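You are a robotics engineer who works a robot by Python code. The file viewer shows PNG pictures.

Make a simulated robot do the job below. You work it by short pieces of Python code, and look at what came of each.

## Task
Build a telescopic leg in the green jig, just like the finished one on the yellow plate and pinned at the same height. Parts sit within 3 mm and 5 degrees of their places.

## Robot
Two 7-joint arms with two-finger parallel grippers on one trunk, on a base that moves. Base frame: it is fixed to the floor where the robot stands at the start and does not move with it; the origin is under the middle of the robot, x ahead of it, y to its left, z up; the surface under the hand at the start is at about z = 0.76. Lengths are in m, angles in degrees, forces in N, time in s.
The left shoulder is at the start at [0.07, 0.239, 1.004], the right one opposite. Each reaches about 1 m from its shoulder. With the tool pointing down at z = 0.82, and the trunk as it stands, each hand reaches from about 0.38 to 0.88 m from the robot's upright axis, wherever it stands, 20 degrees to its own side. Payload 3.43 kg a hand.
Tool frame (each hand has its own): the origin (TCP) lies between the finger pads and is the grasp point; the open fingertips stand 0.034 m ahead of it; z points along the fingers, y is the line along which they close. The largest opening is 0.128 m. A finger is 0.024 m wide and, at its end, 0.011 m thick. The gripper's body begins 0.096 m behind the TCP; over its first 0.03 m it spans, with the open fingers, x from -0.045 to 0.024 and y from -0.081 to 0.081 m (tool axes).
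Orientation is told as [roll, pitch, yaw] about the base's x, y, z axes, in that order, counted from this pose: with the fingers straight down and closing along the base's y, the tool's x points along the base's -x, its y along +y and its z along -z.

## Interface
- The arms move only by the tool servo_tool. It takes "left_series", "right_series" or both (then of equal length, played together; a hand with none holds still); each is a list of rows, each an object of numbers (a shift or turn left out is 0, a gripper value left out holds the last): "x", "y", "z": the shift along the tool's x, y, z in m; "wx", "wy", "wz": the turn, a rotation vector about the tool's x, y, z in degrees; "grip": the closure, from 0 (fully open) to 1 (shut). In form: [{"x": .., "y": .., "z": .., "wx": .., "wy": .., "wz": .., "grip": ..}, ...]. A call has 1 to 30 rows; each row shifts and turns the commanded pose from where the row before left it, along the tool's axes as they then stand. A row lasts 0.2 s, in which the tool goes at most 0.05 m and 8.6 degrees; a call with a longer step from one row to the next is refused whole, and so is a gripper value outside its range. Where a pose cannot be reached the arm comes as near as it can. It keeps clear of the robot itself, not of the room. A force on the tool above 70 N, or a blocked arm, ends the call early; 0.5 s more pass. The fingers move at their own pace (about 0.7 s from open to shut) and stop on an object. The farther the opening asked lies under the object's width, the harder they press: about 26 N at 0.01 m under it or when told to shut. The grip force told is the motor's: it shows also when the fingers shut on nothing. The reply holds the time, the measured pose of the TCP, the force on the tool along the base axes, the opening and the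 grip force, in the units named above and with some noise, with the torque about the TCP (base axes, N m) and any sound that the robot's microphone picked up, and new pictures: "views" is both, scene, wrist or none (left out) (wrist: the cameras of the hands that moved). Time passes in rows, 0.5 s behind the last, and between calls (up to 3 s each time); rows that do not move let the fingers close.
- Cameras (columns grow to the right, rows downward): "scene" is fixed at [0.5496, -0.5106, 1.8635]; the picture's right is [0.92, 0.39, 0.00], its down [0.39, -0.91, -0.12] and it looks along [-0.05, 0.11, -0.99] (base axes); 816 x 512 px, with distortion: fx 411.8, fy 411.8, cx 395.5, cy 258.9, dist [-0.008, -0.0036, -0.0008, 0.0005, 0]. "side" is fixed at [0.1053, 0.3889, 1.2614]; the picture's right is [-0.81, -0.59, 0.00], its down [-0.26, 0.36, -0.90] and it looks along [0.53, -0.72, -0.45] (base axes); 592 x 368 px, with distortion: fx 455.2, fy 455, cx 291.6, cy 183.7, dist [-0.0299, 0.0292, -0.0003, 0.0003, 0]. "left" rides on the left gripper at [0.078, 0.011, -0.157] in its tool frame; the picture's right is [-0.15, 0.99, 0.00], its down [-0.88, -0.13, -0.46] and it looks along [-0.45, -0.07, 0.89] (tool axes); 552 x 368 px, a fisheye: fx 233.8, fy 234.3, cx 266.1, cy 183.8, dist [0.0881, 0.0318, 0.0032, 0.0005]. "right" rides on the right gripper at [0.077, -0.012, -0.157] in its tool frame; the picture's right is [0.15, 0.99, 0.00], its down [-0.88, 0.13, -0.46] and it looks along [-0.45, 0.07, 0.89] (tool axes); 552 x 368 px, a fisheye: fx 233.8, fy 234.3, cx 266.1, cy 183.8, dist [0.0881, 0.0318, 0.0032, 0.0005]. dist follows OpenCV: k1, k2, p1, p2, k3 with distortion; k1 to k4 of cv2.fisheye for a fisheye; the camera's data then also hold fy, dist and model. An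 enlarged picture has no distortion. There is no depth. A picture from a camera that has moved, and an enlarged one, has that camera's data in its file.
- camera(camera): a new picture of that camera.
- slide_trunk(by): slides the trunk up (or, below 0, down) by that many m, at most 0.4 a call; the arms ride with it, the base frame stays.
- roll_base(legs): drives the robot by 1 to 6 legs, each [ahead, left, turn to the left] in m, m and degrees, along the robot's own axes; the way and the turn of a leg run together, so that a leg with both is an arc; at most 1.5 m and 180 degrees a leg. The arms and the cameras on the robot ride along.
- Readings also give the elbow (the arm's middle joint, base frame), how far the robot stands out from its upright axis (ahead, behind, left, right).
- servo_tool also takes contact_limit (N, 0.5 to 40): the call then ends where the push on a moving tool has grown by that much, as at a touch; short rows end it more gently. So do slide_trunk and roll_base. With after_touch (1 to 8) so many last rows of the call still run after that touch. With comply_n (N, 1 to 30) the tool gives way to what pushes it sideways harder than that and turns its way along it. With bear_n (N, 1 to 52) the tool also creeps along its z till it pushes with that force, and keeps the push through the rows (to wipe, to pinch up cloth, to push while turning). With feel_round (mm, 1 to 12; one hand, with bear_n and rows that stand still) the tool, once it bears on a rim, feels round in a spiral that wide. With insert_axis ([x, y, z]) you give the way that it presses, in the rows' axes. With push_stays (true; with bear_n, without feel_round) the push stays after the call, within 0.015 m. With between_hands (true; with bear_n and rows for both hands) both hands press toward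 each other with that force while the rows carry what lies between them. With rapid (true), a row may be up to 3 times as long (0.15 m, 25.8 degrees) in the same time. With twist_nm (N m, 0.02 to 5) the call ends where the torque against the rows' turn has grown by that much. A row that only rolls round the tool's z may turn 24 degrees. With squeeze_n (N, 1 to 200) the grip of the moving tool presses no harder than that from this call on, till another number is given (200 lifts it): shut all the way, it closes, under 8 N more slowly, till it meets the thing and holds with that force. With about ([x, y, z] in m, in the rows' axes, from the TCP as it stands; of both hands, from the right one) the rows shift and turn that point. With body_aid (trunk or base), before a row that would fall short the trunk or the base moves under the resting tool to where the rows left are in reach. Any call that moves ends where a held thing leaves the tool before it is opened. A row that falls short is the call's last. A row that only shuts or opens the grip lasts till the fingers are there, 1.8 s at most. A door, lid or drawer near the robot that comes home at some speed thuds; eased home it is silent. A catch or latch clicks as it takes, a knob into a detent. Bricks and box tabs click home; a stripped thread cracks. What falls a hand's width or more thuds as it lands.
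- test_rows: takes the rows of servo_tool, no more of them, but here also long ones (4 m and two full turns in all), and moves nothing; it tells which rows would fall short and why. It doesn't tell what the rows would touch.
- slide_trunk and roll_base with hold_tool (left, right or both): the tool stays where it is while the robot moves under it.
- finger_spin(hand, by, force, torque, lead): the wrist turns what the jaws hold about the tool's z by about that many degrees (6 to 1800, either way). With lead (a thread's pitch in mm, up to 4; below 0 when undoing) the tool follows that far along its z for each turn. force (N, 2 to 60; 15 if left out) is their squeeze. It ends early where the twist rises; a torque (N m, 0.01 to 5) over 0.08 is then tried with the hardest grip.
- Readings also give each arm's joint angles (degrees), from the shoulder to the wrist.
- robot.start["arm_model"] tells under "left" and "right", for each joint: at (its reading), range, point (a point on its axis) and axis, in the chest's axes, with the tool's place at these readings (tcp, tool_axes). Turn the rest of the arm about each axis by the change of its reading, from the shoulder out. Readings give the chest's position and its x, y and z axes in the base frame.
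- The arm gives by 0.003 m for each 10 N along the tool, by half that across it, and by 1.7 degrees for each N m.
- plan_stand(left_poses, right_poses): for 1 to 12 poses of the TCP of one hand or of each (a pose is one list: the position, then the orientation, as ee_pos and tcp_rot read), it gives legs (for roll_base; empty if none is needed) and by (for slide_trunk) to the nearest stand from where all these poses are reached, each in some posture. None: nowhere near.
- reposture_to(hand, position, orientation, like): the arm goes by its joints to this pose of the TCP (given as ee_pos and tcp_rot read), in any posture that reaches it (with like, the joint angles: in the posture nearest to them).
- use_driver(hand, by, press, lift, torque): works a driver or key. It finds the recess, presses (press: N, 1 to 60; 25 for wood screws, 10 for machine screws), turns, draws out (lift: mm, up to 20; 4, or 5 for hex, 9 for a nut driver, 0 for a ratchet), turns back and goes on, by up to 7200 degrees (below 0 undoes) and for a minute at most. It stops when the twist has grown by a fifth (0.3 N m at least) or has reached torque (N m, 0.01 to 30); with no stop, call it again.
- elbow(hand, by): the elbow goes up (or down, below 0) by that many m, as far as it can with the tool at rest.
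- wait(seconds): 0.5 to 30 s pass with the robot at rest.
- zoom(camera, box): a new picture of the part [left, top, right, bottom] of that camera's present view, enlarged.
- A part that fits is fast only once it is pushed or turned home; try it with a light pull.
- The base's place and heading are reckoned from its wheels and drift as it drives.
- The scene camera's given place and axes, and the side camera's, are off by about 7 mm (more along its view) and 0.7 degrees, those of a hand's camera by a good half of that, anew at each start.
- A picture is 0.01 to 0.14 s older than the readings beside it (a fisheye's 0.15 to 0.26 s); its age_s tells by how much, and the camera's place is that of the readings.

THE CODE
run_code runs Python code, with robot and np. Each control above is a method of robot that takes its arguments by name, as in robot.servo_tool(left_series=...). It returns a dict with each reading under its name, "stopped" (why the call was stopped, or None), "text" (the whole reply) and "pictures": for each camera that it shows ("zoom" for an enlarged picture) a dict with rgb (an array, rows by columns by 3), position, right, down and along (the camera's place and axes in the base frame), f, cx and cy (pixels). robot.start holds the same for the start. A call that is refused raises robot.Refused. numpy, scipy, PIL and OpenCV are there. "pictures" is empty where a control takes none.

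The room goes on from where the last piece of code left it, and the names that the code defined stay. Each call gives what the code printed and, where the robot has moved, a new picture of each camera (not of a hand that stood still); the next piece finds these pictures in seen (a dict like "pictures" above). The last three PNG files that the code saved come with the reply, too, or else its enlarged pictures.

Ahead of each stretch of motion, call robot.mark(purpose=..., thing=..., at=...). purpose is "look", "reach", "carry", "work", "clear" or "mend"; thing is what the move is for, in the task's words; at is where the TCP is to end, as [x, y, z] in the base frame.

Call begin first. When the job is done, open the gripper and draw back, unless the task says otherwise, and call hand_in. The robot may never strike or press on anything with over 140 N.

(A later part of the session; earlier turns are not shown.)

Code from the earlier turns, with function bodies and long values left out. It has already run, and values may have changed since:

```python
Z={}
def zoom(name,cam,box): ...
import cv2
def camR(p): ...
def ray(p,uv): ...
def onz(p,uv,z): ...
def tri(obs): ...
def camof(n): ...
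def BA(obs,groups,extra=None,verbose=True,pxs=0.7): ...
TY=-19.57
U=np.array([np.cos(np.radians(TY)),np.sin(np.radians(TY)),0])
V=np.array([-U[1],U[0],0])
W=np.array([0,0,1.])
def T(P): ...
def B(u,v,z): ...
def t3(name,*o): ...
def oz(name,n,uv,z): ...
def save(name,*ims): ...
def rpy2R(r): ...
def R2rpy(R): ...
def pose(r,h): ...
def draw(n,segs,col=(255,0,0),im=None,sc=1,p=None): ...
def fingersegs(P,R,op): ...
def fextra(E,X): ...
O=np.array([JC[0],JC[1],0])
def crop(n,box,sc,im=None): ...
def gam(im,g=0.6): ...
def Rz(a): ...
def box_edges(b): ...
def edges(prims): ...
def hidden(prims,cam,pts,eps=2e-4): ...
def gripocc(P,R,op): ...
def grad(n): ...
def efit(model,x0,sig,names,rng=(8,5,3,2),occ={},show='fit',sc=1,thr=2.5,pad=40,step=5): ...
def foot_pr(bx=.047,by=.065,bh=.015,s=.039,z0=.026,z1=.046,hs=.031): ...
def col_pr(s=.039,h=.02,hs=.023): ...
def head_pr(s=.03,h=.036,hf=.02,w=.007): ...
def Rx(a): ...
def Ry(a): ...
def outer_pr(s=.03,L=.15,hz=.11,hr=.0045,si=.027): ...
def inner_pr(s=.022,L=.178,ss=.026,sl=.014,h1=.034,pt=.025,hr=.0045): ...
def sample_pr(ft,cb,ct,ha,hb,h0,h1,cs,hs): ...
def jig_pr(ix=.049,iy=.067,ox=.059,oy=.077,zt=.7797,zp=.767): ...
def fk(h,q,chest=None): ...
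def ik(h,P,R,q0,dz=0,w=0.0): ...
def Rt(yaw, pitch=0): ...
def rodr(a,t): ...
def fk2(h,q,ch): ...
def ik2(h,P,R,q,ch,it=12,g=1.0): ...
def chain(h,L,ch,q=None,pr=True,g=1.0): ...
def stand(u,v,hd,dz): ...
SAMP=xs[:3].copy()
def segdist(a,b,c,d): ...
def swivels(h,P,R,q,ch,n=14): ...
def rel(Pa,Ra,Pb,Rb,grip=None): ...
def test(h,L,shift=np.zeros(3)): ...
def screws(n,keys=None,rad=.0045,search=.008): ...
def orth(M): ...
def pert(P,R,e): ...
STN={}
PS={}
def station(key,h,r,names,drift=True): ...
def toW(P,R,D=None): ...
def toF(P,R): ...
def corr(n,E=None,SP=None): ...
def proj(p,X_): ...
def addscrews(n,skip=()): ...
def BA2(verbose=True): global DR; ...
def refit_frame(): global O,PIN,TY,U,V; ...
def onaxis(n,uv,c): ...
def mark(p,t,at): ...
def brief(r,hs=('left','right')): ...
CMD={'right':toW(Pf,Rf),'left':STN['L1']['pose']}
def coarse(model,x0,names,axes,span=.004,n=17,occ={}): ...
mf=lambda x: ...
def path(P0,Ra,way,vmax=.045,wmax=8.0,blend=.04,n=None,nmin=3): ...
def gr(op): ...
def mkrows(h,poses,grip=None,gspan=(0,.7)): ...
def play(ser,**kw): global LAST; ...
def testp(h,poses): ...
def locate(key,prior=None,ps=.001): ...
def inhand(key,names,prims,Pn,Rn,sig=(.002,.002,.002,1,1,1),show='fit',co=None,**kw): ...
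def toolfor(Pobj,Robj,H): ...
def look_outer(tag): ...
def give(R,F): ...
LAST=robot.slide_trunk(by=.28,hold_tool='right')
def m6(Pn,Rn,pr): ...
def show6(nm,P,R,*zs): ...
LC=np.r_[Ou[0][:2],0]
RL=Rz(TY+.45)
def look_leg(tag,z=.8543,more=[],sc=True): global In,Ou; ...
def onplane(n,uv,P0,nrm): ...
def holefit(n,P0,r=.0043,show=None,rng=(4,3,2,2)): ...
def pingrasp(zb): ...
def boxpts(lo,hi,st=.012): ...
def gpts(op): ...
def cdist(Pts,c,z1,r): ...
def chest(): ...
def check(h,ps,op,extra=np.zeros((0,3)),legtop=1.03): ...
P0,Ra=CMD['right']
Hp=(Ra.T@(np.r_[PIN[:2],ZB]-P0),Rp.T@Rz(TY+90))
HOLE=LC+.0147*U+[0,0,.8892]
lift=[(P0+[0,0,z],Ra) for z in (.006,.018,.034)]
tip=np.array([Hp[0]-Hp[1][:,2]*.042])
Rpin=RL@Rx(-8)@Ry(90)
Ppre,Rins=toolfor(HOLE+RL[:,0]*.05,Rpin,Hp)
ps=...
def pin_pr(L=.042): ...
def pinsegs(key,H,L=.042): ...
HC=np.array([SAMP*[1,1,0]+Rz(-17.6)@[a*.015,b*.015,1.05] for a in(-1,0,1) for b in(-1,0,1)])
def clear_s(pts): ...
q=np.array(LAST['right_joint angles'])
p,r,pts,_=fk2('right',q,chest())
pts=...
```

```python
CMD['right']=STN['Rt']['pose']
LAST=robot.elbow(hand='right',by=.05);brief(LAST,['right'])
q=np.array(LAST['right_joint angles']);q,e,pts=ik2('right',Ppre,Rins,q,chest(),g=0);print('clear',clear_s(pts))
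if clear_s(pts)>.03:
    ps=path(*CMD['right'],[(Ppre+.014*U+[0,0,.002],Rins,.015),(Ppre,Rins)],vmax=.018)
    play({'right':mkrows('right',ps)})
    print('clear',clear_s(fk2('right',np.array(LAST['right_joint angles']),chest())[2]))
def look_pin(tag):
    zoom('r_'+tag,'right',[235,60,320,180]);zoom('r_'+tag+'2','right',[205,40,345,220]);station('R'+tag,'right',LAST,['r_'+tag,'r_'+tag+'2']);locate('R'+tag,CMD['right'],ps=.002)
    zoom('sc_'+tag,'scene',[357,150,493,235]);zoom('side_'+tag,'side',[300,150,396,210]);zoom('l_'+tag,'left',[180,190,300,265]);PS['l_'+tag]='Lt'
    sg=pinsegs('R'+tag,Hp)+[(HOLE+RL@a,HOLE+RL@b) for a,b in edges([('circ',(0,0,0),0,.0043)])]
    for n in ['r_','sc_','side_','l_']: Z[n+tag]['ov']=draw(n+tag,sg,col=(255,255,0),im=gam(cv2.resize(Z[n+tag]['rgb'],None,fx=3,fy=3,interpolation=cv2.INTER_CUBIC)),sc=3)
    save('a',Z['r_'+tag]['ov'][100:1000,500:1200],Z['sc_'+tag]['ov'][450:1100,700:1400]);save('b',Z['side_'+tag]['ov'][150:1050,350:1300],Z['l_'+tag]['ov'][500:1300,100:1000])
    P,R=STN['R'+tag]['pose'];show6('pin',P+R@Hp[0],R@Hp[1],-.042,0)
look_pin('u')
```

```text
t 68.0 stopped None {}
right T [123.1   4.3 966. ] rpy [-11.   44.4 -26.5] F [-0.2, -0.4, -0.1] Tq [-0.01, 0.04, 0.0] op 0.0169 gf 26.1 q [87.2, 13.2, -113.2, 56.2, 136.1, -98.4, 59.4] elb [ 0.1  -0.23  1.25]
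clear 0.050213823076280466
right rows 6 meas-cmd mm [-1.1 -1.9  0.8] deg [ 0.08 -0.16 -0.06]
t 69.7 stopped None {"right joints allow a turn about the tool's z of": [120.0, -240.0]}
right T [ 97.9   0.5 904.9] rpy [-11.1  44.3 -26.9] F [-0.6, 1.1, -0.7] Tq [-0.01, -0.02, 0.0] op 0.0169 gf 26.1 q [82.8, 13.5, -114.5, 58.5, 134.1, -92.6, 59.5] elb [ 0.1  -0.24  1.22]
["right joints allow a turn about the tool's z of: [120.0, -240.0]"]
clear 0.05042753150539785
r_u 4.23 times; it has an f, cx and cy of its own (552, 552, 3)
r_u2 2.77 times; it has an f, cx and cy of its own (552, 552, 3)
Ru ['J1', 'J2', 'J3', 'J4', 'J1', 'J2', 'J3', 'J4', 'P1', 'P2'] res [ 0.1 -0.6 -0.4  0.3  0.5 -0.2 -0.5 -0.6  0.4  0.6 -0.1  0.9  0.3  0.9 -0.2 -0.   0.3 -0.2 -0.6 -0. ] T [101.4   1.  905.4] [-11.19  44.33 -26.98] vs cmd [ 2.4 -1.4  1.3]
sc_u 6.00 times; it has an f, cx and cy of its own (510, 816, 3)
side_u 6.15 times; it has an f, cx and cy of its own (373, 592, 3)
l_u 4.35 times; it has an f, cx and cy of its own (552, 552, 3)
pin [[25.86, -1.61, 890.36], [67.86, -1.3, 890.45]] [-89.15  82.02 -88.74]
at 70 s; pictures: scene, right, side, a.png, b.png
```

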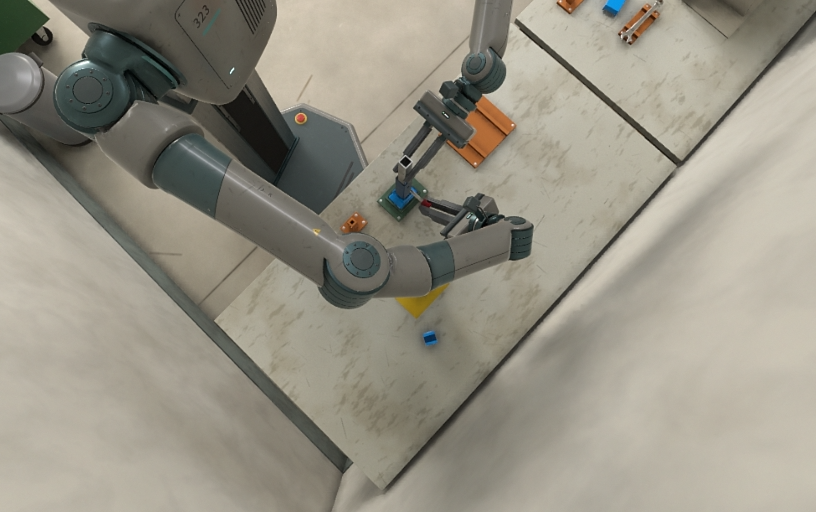

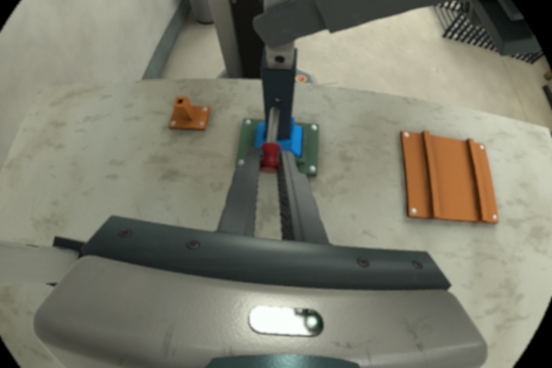

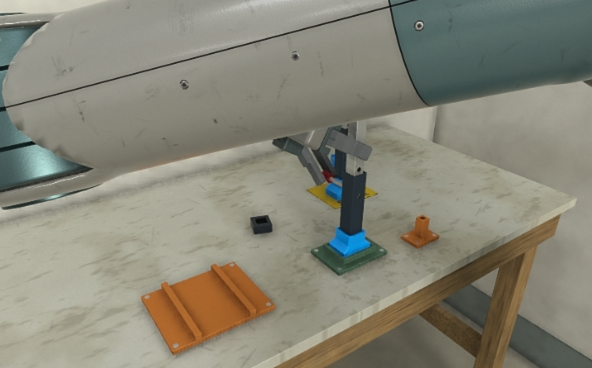

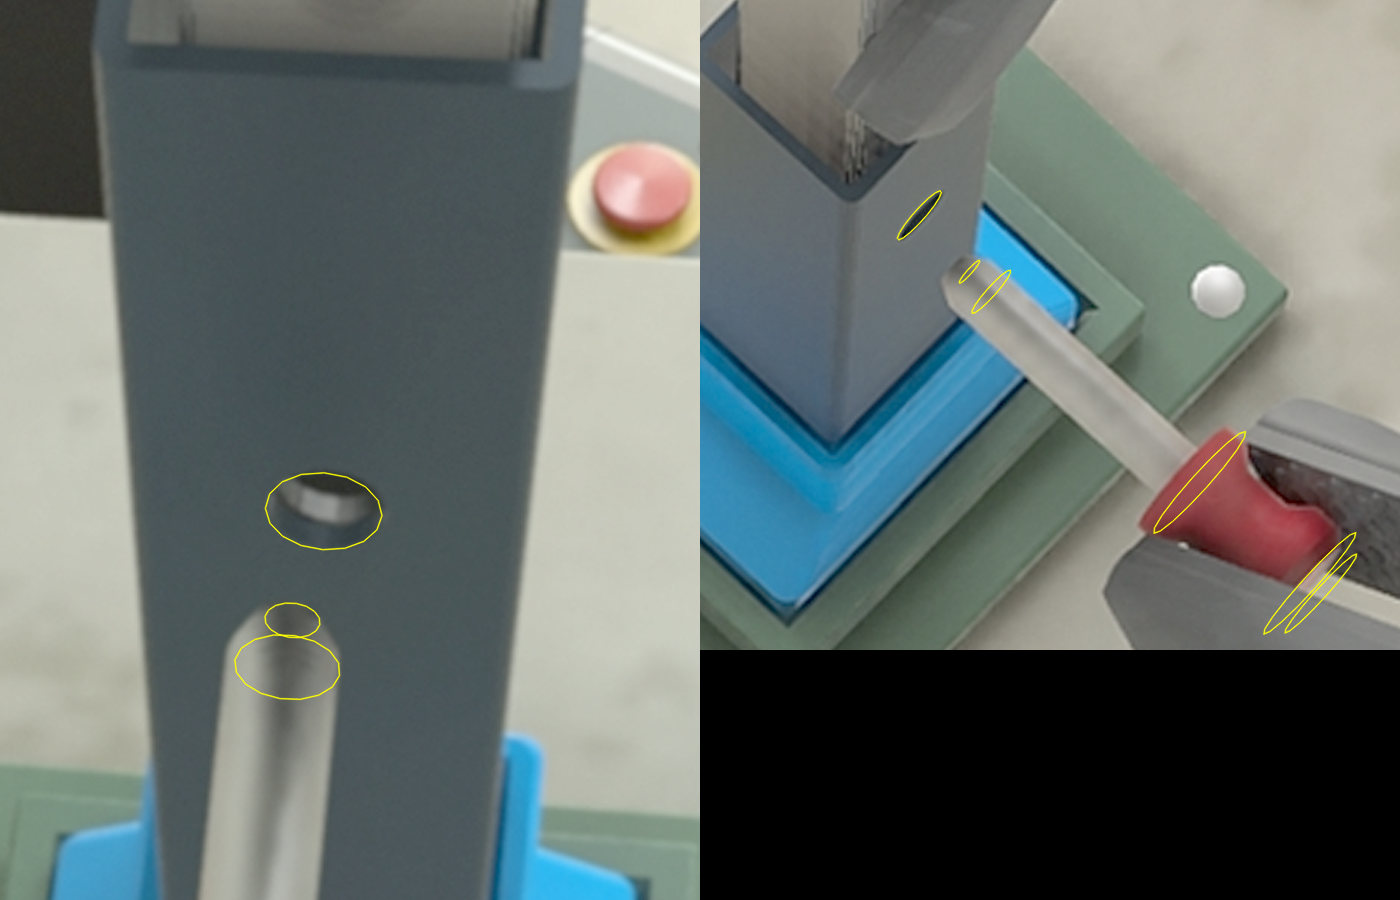

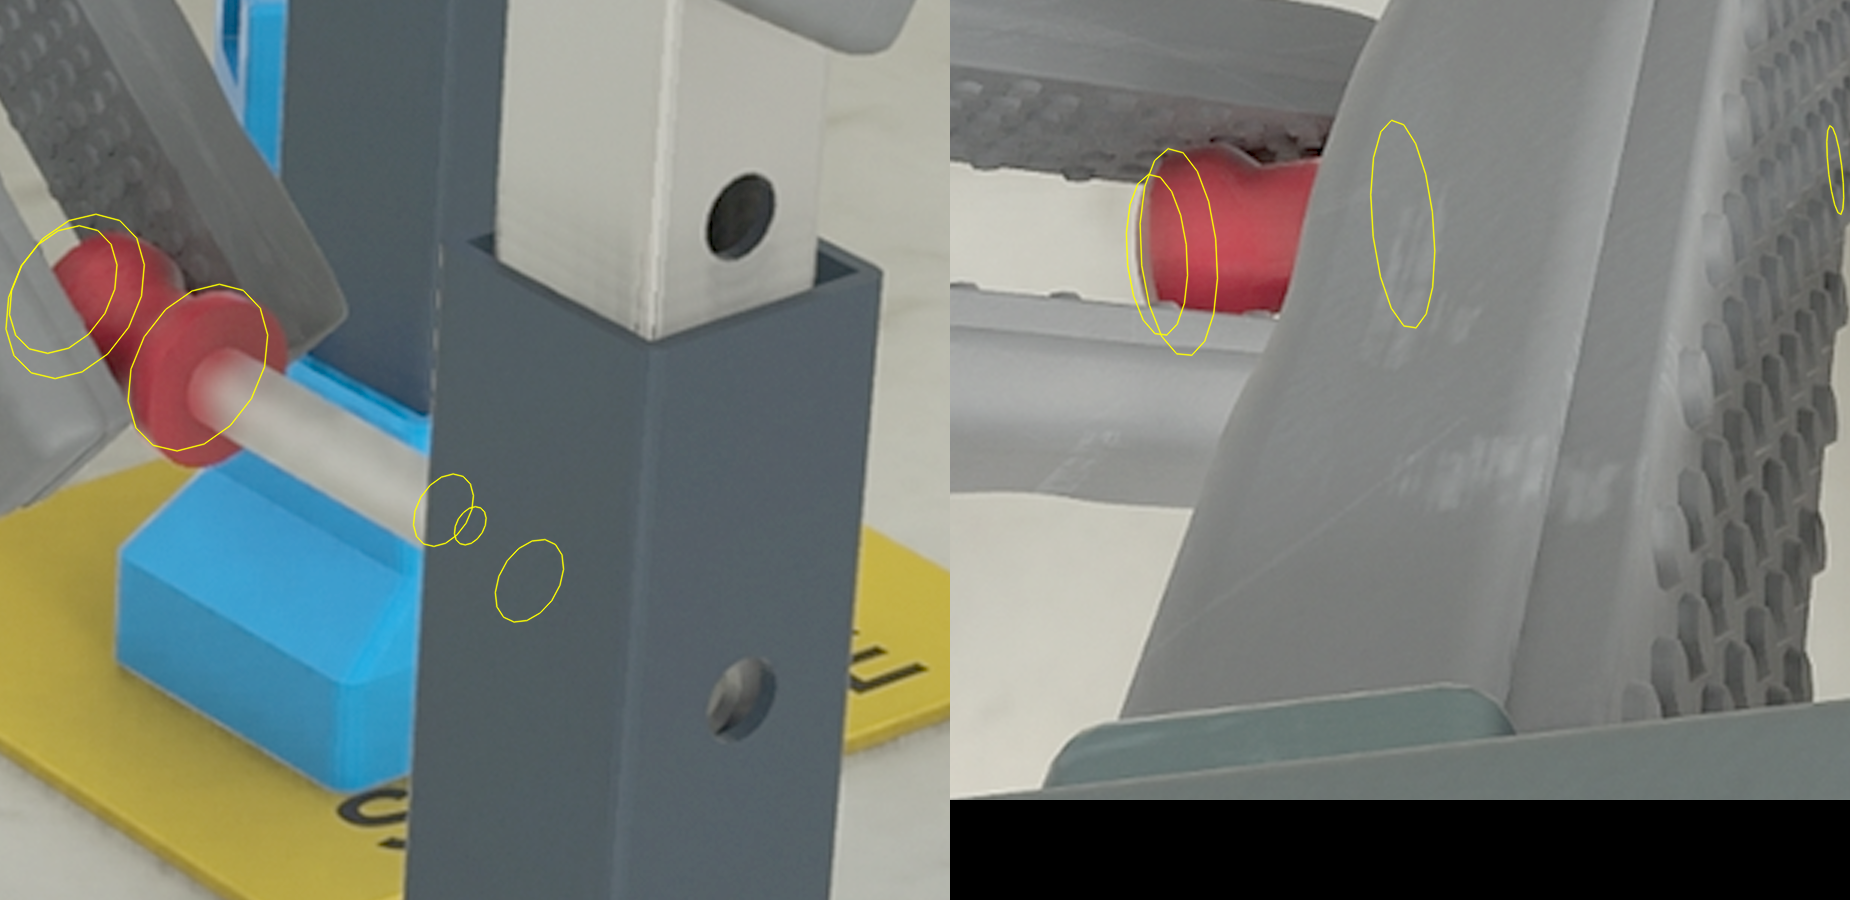

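```python
f3=lambda x,y,ox,oy:((x+ox+.5)/3-.5,(y+oy+.5)/3-.5)
sc_=lambda x,y:f3(x,y,0,450);sd_=lambda x,y:f3(x,y,350,150);rr_=lambda x,y:f3(x,y,500,100)
KB=t3('knob base',('sc_u',sc_(1183.5,476.5)),('side_u',sd_(218,383)))
def plane(n,a,b):
    p=corr(n);nr=np.cross(ray(p,a),ray(p,b));nr/=np.linalg.norm(nr);return nr,nr@p['position']
pl=[plane('sc_u',sc_(965,276),sc_(1170.5,465.5)),plane('side_u',sd_(218,384),sd_(425,501)),plane('r_u',rr_(282,670),rr_(259,897))]
for u in (.0157,.066):
    for pr in ([0,1],[1,2]):
        Q=np.linalg.solve([pl[pr[0]][0],pl[pr[1]][0],U],[pl[pr[0]][1],pl[pr[1]][1],U@O+u]);print(u,pr,T(Q)*1000)
for n,c in [('side_u',LC-.0147*U+[0,0,.889]),('side_u',LC-.0108*U+[0,0,.938]),('r_u',HOLE),('sc_u',HOLE),('r_u2',LC+.011*U+[0,0,.938])]:
    hh,r=holefit(n,c,rng=(3,2,1.5));print(n,T(hh)*1000,r)
look_leg('v',z=.8535,more=[gripocc(*STN['Ru']['pose'],.018)])
```

```text
knob base [ 0.4998 -0.2655  0.8894] T [ 65.6  -2.  889.4] [0.1 0.1]
0.0157 [0, 1] [ 15.7     -2.3644 889.8328]
0.0157 [1, 2] [ 15.7     -2.1312 890.007 ]
0.066 [0, 1] [ 66.      -2.0375 889.3657]
0.066 [1, 2] [ 66.      -1.3807 889.8564]
side_u [-13.9285  -1.2679 889.0927] 0.004281757504621834
side_u [-10.0285  -0.1487 937.6226] 0.004270082928903365
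r_u [ 15.4715  -0.2569 889.4151] 0.004334155104183875
sc_u [ 15.4715   0.0289 888.1855] 0.004179887327195459
r_u2 [ 11.7715   0.6562 937.8771] 0.004269769606357797
side_v 5.47 times; it has an f, cx and cy of its own (373, 592, 3)
sc_v 6.00 times; it has an f, cx and cy of its own (510, 816, 3)
outer [[1.32, -0.39, 779.28], [1.13, -0.47, 889.28], [1.06, -0.49, 929.28]] [ 0.04 -0.1   1.96]
inner [[0.28, 0.31, 852.72], [0.46, 0.48, 887.72], [1.17, 1.21, 1032.72]] [-0.28  0.29  1.62]
at 70 s; pictures: b.png, a.png
```

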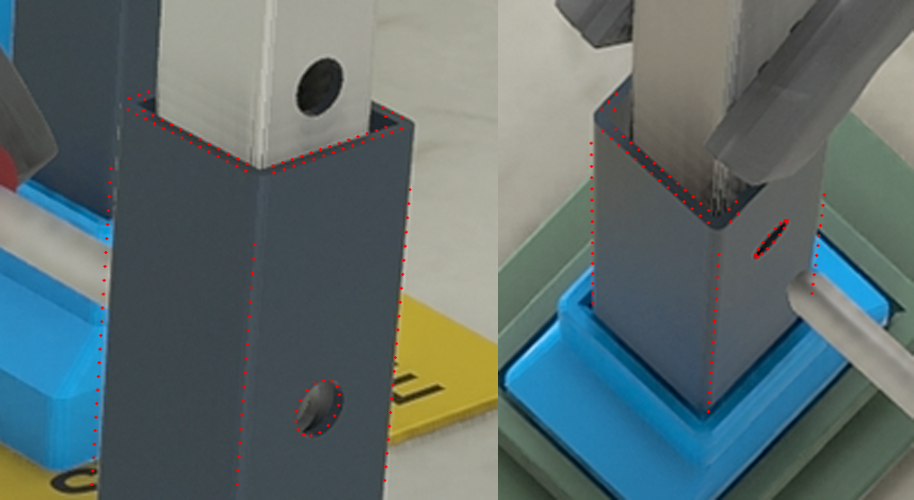

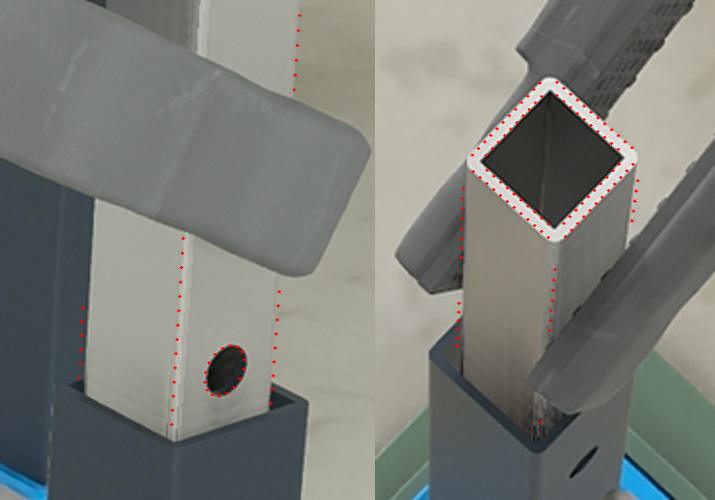

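```python
P,R=STN['Ru']['pose'];P=P+KB-(P+R@Hp[0]);CMD['right']=(P,R)
tp=KB-.042*U;R2=Rz(.5)@R;P2=tp+Rz(.5)@(P-tp)+.0021*V-.0005*W-.006*U
Pl,Rl=CMD['left'];Pl2=Pl+.0015*W-.0009*V
play({'right':mkrows('right',path(P,R,[(P2,R2)])),'left':mkrows('left',path(Pl,Rl,[(Pl2,Rl)]))})
look_pin('w')
for n,c in [('side_w',LC-.0147*U+[0,0,.889]),('side_w',LC-.0108*U+[0,0,.939]),('r_w',HOLE),('r_w2',LC+.011*U+[0,0,.939])]:
    hh,r=holefit(n,c,rng=(4,2,1.5));print(n,T(hh)*1000,r)
```

```text
right rows 3 meas-cmd mm [-1.6  0.  -0.3] deg [ 0.    0.07 -0.06]
left rows 3 meas-cmd mm [-1.   1.   0.5] deg [-0.4   0.07 -0.03]
t 70.6 stopped None {"left joints allow a turn about the tool's z of": [300.0, -90.0], "right joints allow a turn about the tool's z of": [120.0, -240.0]}
right T [ 91.5   3.1 903.6] rpy [-11.2  44.4 -26.5] F [0.3, -0.7, -0.3] Tq [-0.01, -0.04, 0.01] op 0.0169 gf 26.2 q [82.7, 13.4, -114.4, 59.6, 133.9, -92.2, 60.1] elb [ 0.1  -0.24  1.22]
left T [ -0.1  17.7 984.9] rpy [-0.3 60.3 70.6] F [-0.3, 0.6, -2.0] Tq [0.02, 0.04, -0.01] op 0.0219 gf 25.5 q [73.8, 35.8, -96.6, 106.9, 127.7, -37.8, 111.4] elb [-0.22  0.47  1.18]
["left joints allow a turn about the tool's z of: [300.0, -90.0]", "right joints allow a turn about the tool's z of: [120.0, -240.0]"]
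r_w 4.23 times; it has an f, cx and cy of its own (552, 552, 3)
r_w2 2.77 times; it has an f, cx and cy of its own (552, 552, 3)
Rw ['J1', 'J4', 'J1', 'J2', 'J4', 'P1', 'P2'] res [ 0.  -0.4 -0.3 -0.6  0.3  0.5 -0.1  0.8 -0.   0.5  0.4  0.1 -0.4  0. ] T [ 93.5   2.9 904.1] [-11.26  44.39 -26.6 ] vs cmd [ 0.4 -0.1  0.2]
sc_w 6.00 times; it has an f, cx and cy of its own (510, 816, 3)
side_w 6.15 times; it has an f, cx and cy of its own (373, 592, 3)
l_w 4.35 times; it has an f, cx and cy of its own (552, 552, 3)
pin [[17.99, -0.3, 889.13], [59.99, 0.32, 889.17]] [-89.65  81.98 -88.81]
side_w [-13.9285  -1.1468 889.1034] 0.004321263449596475
side_w [-10.0285   0.0105 938.2306] 0.004259407112907701
r_w [ 15.4715  -0.1355 889.6752] 0.004297974215611351
r_w2 [ 11.7715   0.6132 938.3263] 0.004263614702493244
at 71 s; pictures: scene, right, side, a.png, b.png
```

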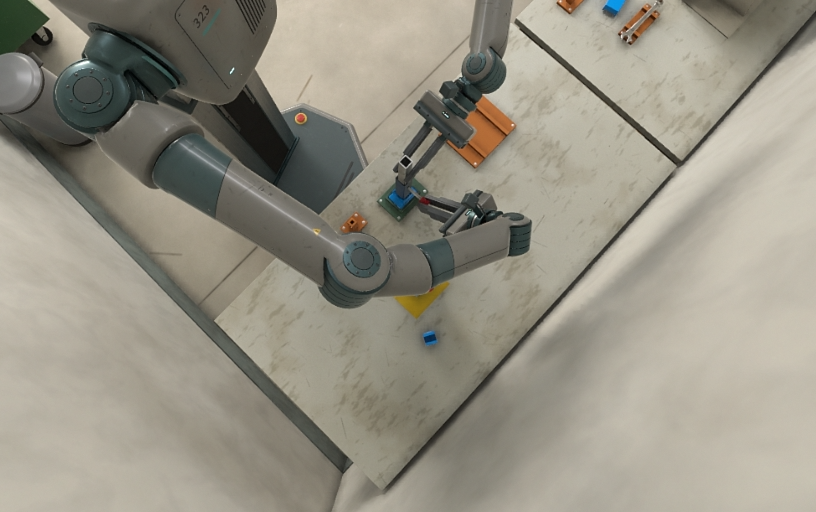

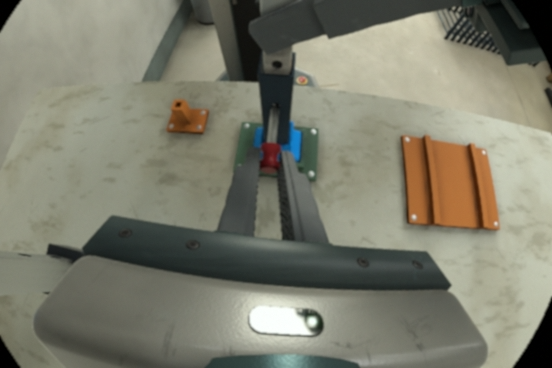

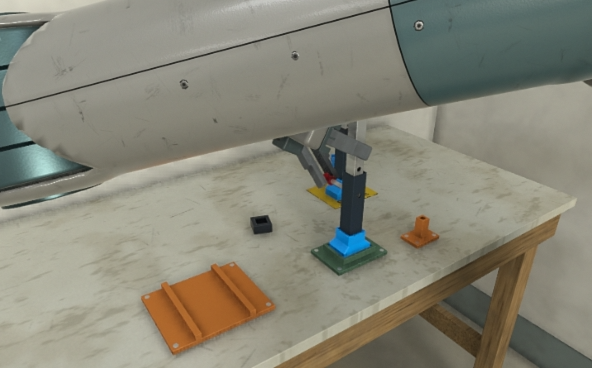

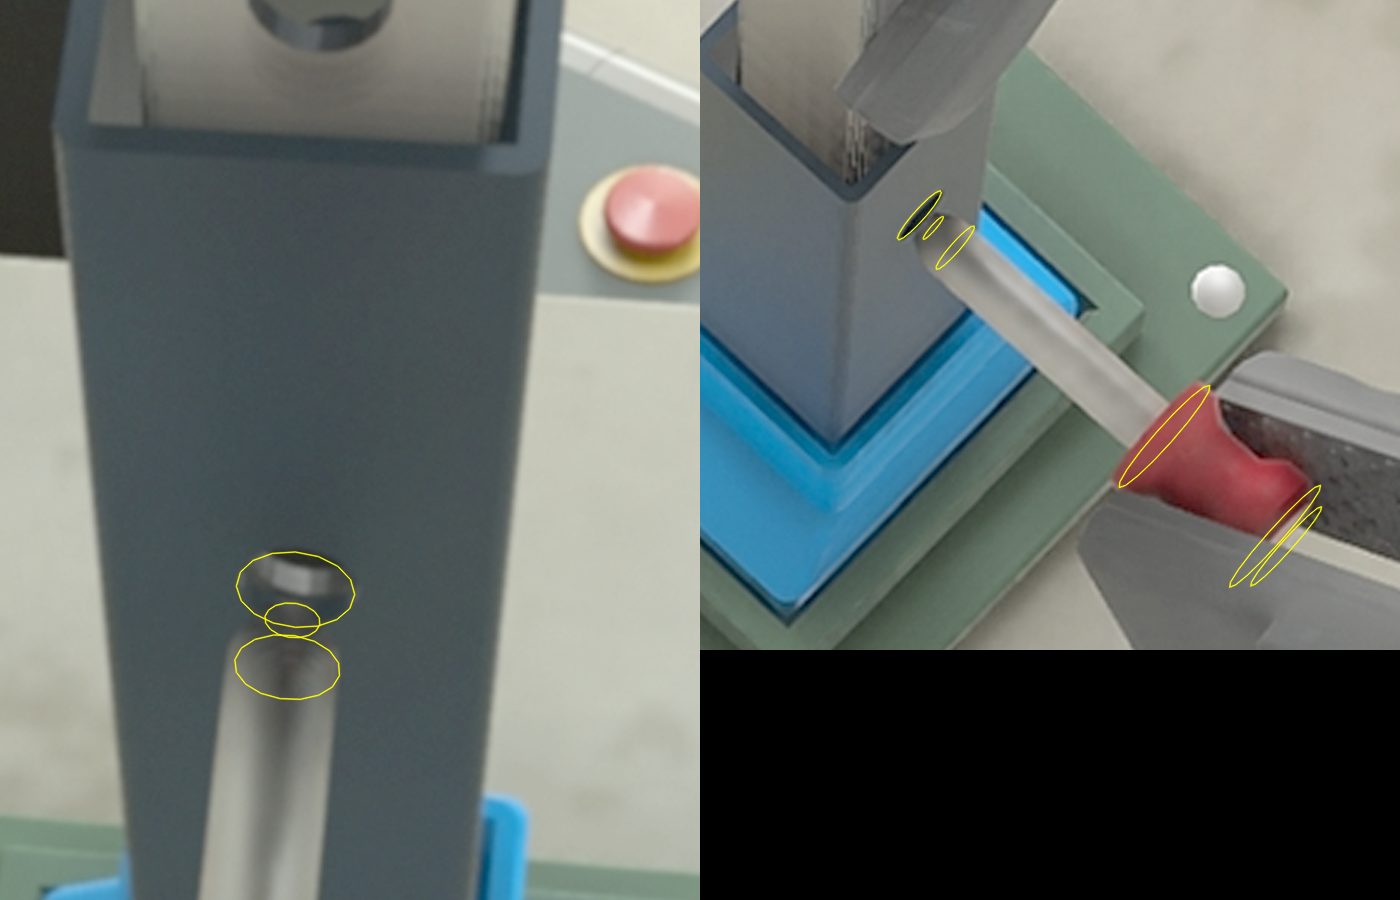

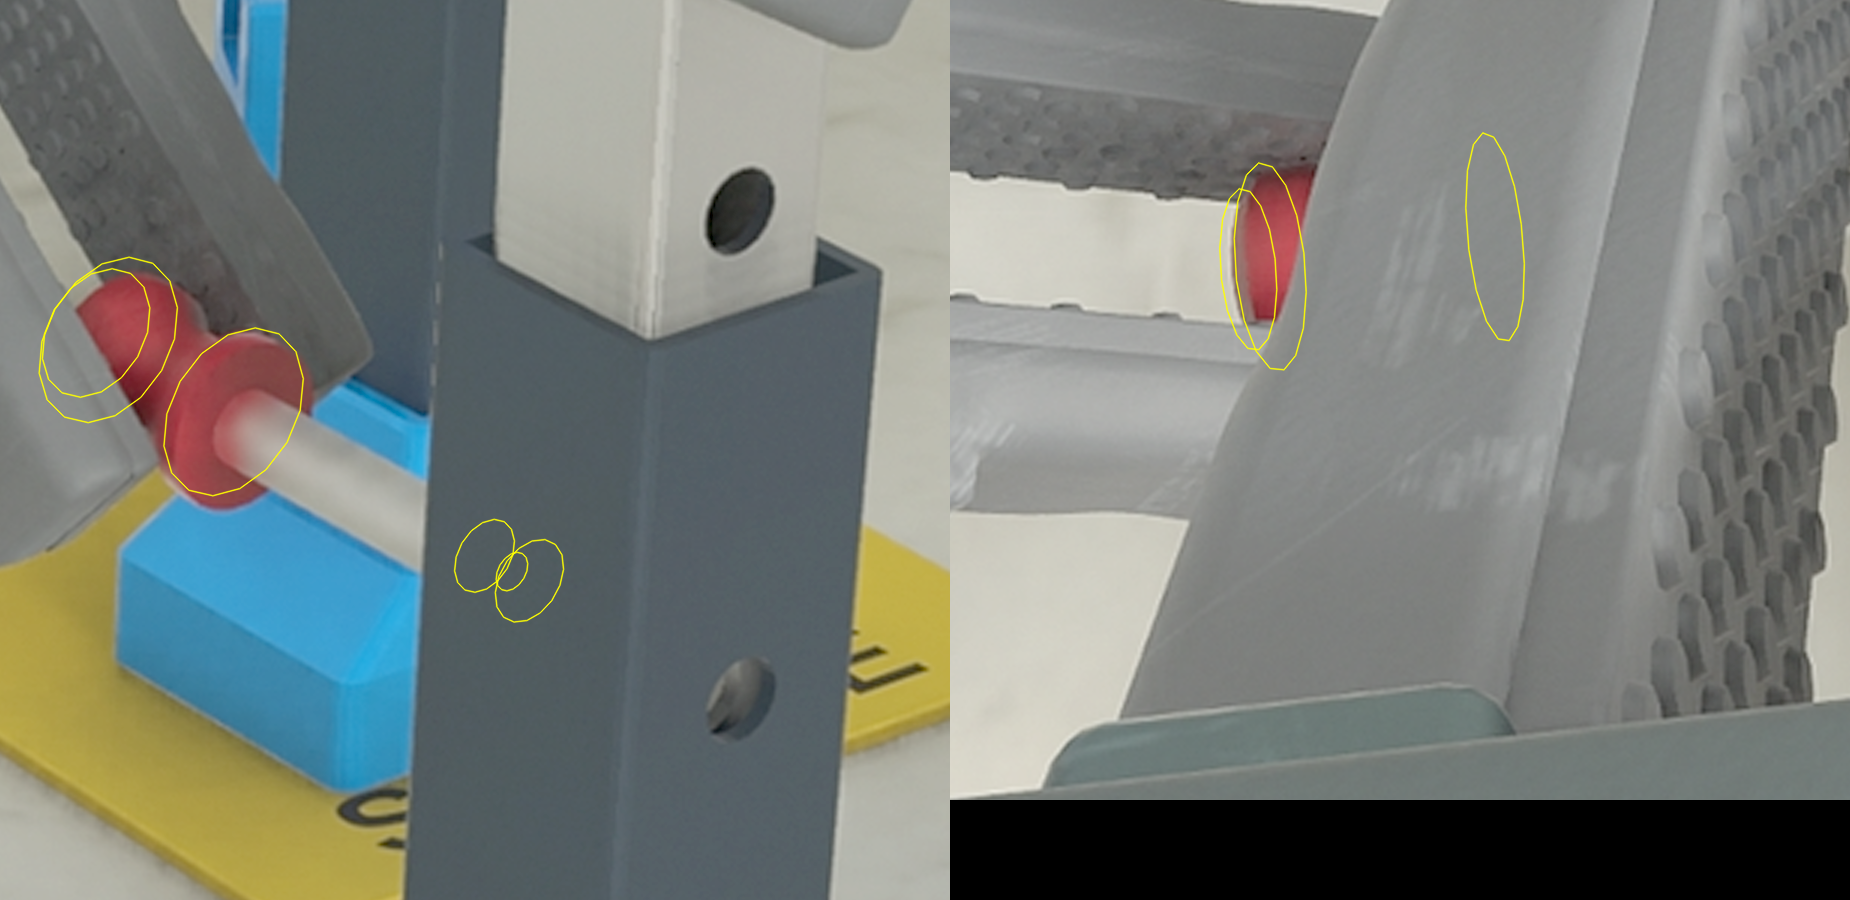

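```python
P,R=STN['Rw']['pose'];CMD['right']=(P-.0007*U-.0003*V-.0002*W,R);P=CMD['right'][0];AX=-(Rz(TY+1.0)[:,0])
P1=P+.0004*V+.0003*W
ds=[.0005,.0015,.003,.005,.007,.009,.012,.016,.020,.023,.026,.029,.032,.036,.040,.043]
Pl,Rl=CMD['left'];Pl2=Pl+.0009*W-.0006*V
mark('work','pin',P1+AX*.044)
play({'right':mkrows('right',[(P1+AX*d,R) for d in ds]),'left':mkrows('left',[(Pl2,Rl)])},contact_limit=4)
look_pin('x')
```

```text
right rows 16 meas-cmd mm [36.5  3.2 -0.4] deg [-0.02  0.11 -0.02]
left rows 16 meas-cmd mm [0.4 1.  0.8] deg [-0.3   0.32 -0.06]
t 72.5 stopped stopped in row 7 (right hand): the force on the tool changed by as much as was asked; the commanded pose now lies on the row's line, as far along as the tool got {"left joints allow a turn about the tool's z of": [300.0, -90.0], "right joints allow a turn about the tool's z of": [120.0, -240.0], 'stopped in row 7 (right hand)': "the force on the tool changed by as much as was asked; the commanded pose now lies on the row's line, as far along as the tool got"}
right T [ 86.3   5.5 903.8] rpy [-11.3  44.5 -26.6] F [1.1, -0.5, -1.5] Tq [0.01, -0.01, 0.04] op 0.0169 gf 26.3 q [82.7, 13.6, -114.1, 60.7, 133.7, -91.8, 60.9] elb [ 0.1  -0.24  1.22]
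left T [  1.3  17.  986.1] rpy [ 0.2 60.2 71. ] F [-0.1, 1.3, -2.1] Tq [0.08, 0.04, -0.01] op 0.0219 gf 25.8 q [74.2, 35.7, -96.7, 107.0, 127.6, -37.8, 112.0] elb [-0.22  0.47  1.18]
["left joints allow a turn about the tool's z of: [300.0, -90.0]", "right joints allow a turn about the tool's z of: [120.0, -240.0]", "stopped in row 7 (right hand): the force on the tool changed by as much as was asked; the commanded pose now lies on the row's line, as far along as the tool got"]
r_x 4.23 times; it has an f, cx and cy of its own (552, 552, 3)
r_x2 2.77 times; it has an f, cx and cy of its own (552, 552, 3)
Rx ['J1', 'J4', 'J1', 'J2', 'J4', 'P1', 'P2'] res [-0.4 -0.4 -0.4 -0.4  0.2  0.5  1.1  0.3 -0.1  0.3  0.5  0.1 -0.9  0.2] T [ 88.3   4.3 904.9] [-11.33  44.46 -26.53] vs cmd [38.5  2.1  0.8]
sc_x 6.00 times; it has an f, cx and cy of its own (510, 816, 3)
side_x 6.15 times; it has an f, cx and cy of its own (373, 592, 3)
l_x 4.35 times; it has an f, cx and cy of its own (552, 552, 3)
pin [[12.82, 0.97, 890.07], [54.82, 1.67, 890.06]] [-90.14  81.94 -89.18]
at 72 s; pictures: scene, right, side, a.png, b.png
```

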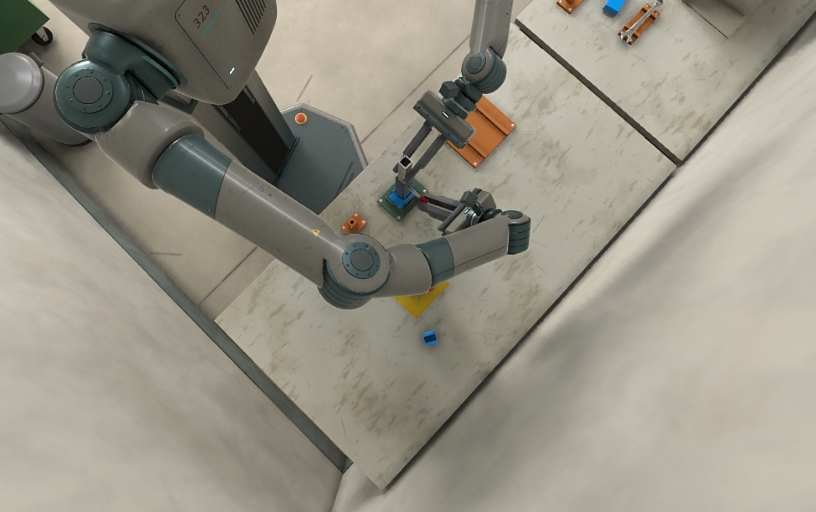

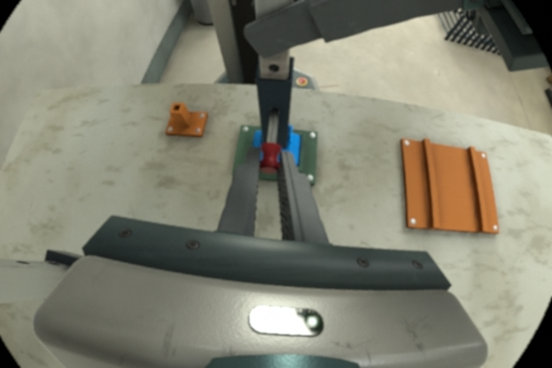

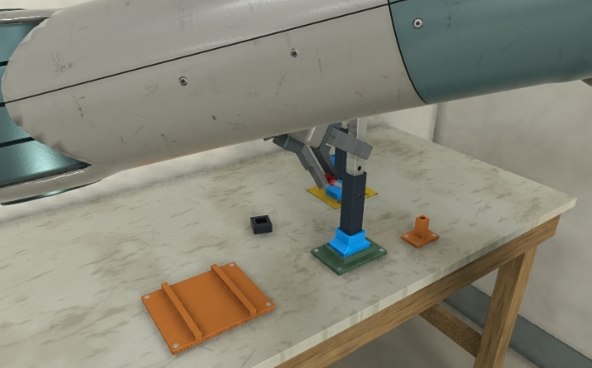

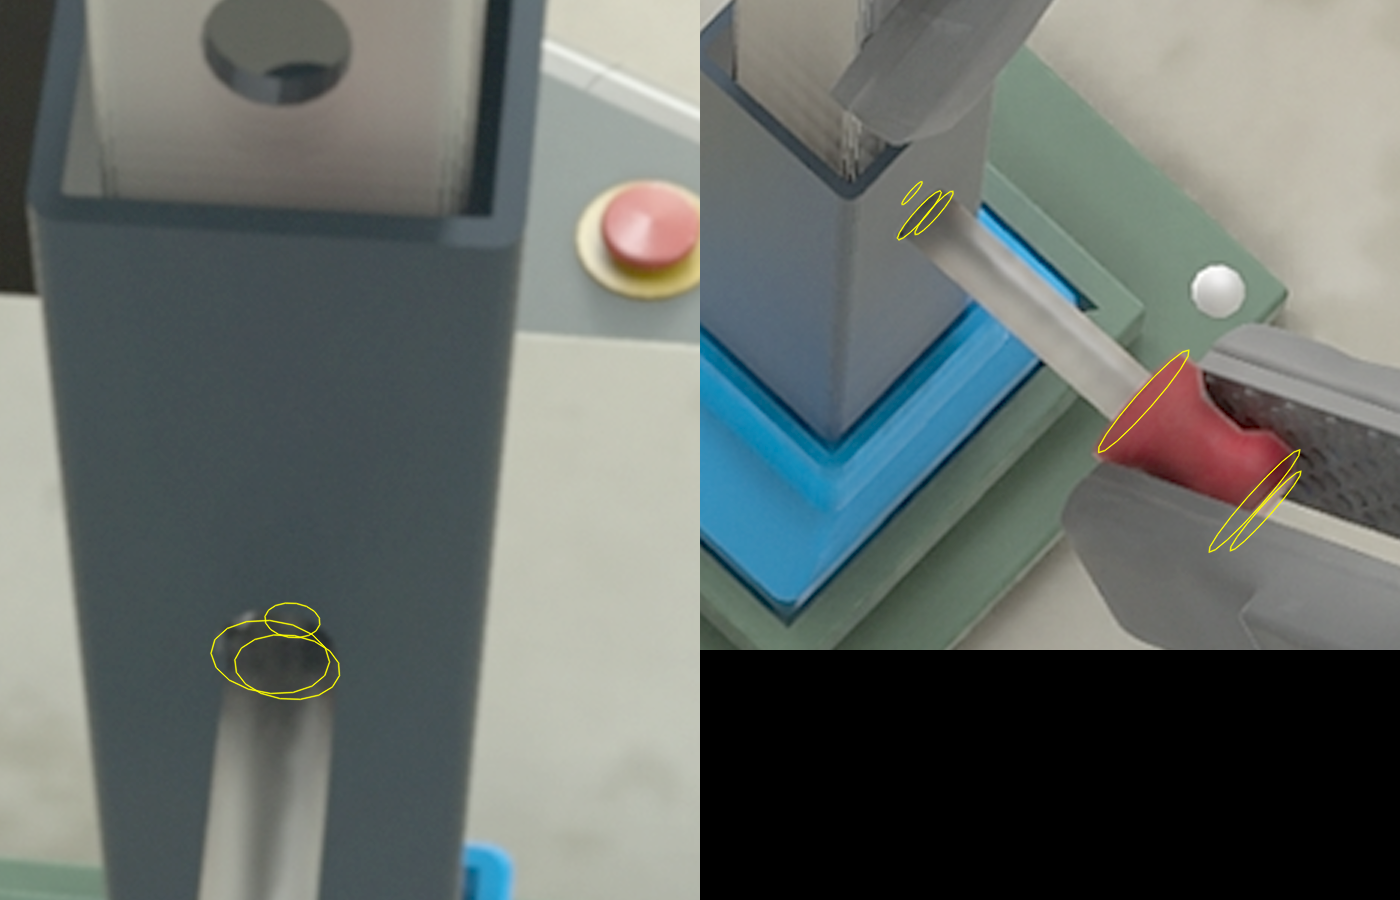

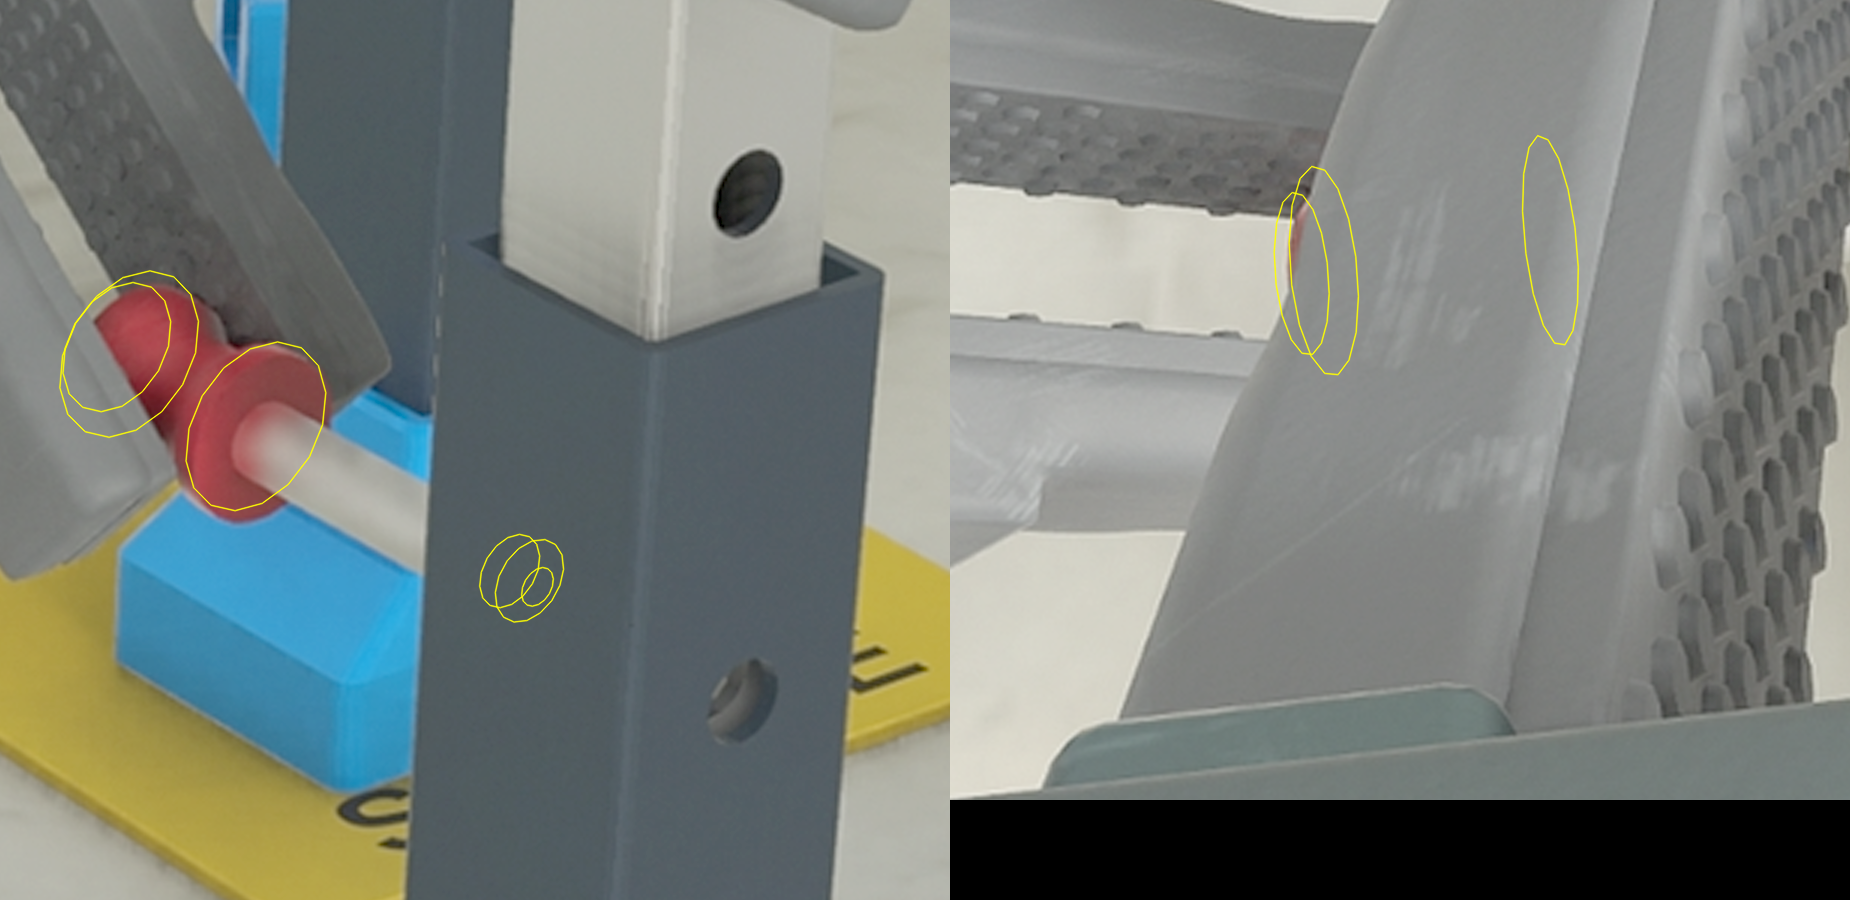

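```python
for n,c in [('side_x',LC-.0147*U+[0,0,.889]),('side_x',LC-.0108*U+[0,0,.940]),('r_x2',LC+.011*U+[0,0,.940])]:
    hh,r=holefit(n,c,rng=(4,2,1.5));print(n,T(hh)*1000,r)
KB=t3('knob base',('sc_x',sc_(1138,403)),('side_x',sd_(263,438)))
pl=[plane('sc_x',sc_(940,227),sc_(1128,393)),plane('side_x',sd_(265,440),sd_(425,530)),plane('r_x',rr_(277,700),rr_(258,897))]
for u in (.0157,.055):
    for pr in ([0,1],[1,2]):
        Q=np.linalg.solve([pl[pr[0]][0],pl[pr[1]][0],U],[pl[pr[0]][1],pl[pr[1]][1],U@O+u]);print(u,pr,T(Q)*1000)
save('a',crop('side_w',[130,130,280,260],6),crop('side_x',[130,130,280,260],6));save('b',crop('r_w',[190,190,320,520],3),crop('r_x',[190,190,320,520],3))
```

```text
side_x [-13.9285  -1.5332 888.7146] 0.004184543591091693
side_x [-10.0285  -0.8425 939.7801] 0.004254354119873946
r_x2 [ 11.7715  -0.0045 940.2993] 0.004247288479825149
knob base [ 0.4902 -0.2587  0.8888] T [ 54.3   1.2 888.8] [0.1 0.1]
0.0157 [0, 1] [ 15.7      0.3875 888.8958]
0.0157 [1, 2] [ 15.7      0.463  888.9523]
0.055 [0, 1] [ 55.       1.3991 888.9123]
0.055 [1, 2] [ 55.       1.6116 889.0713]
at 72 s; pictures: a.png, b.png
```

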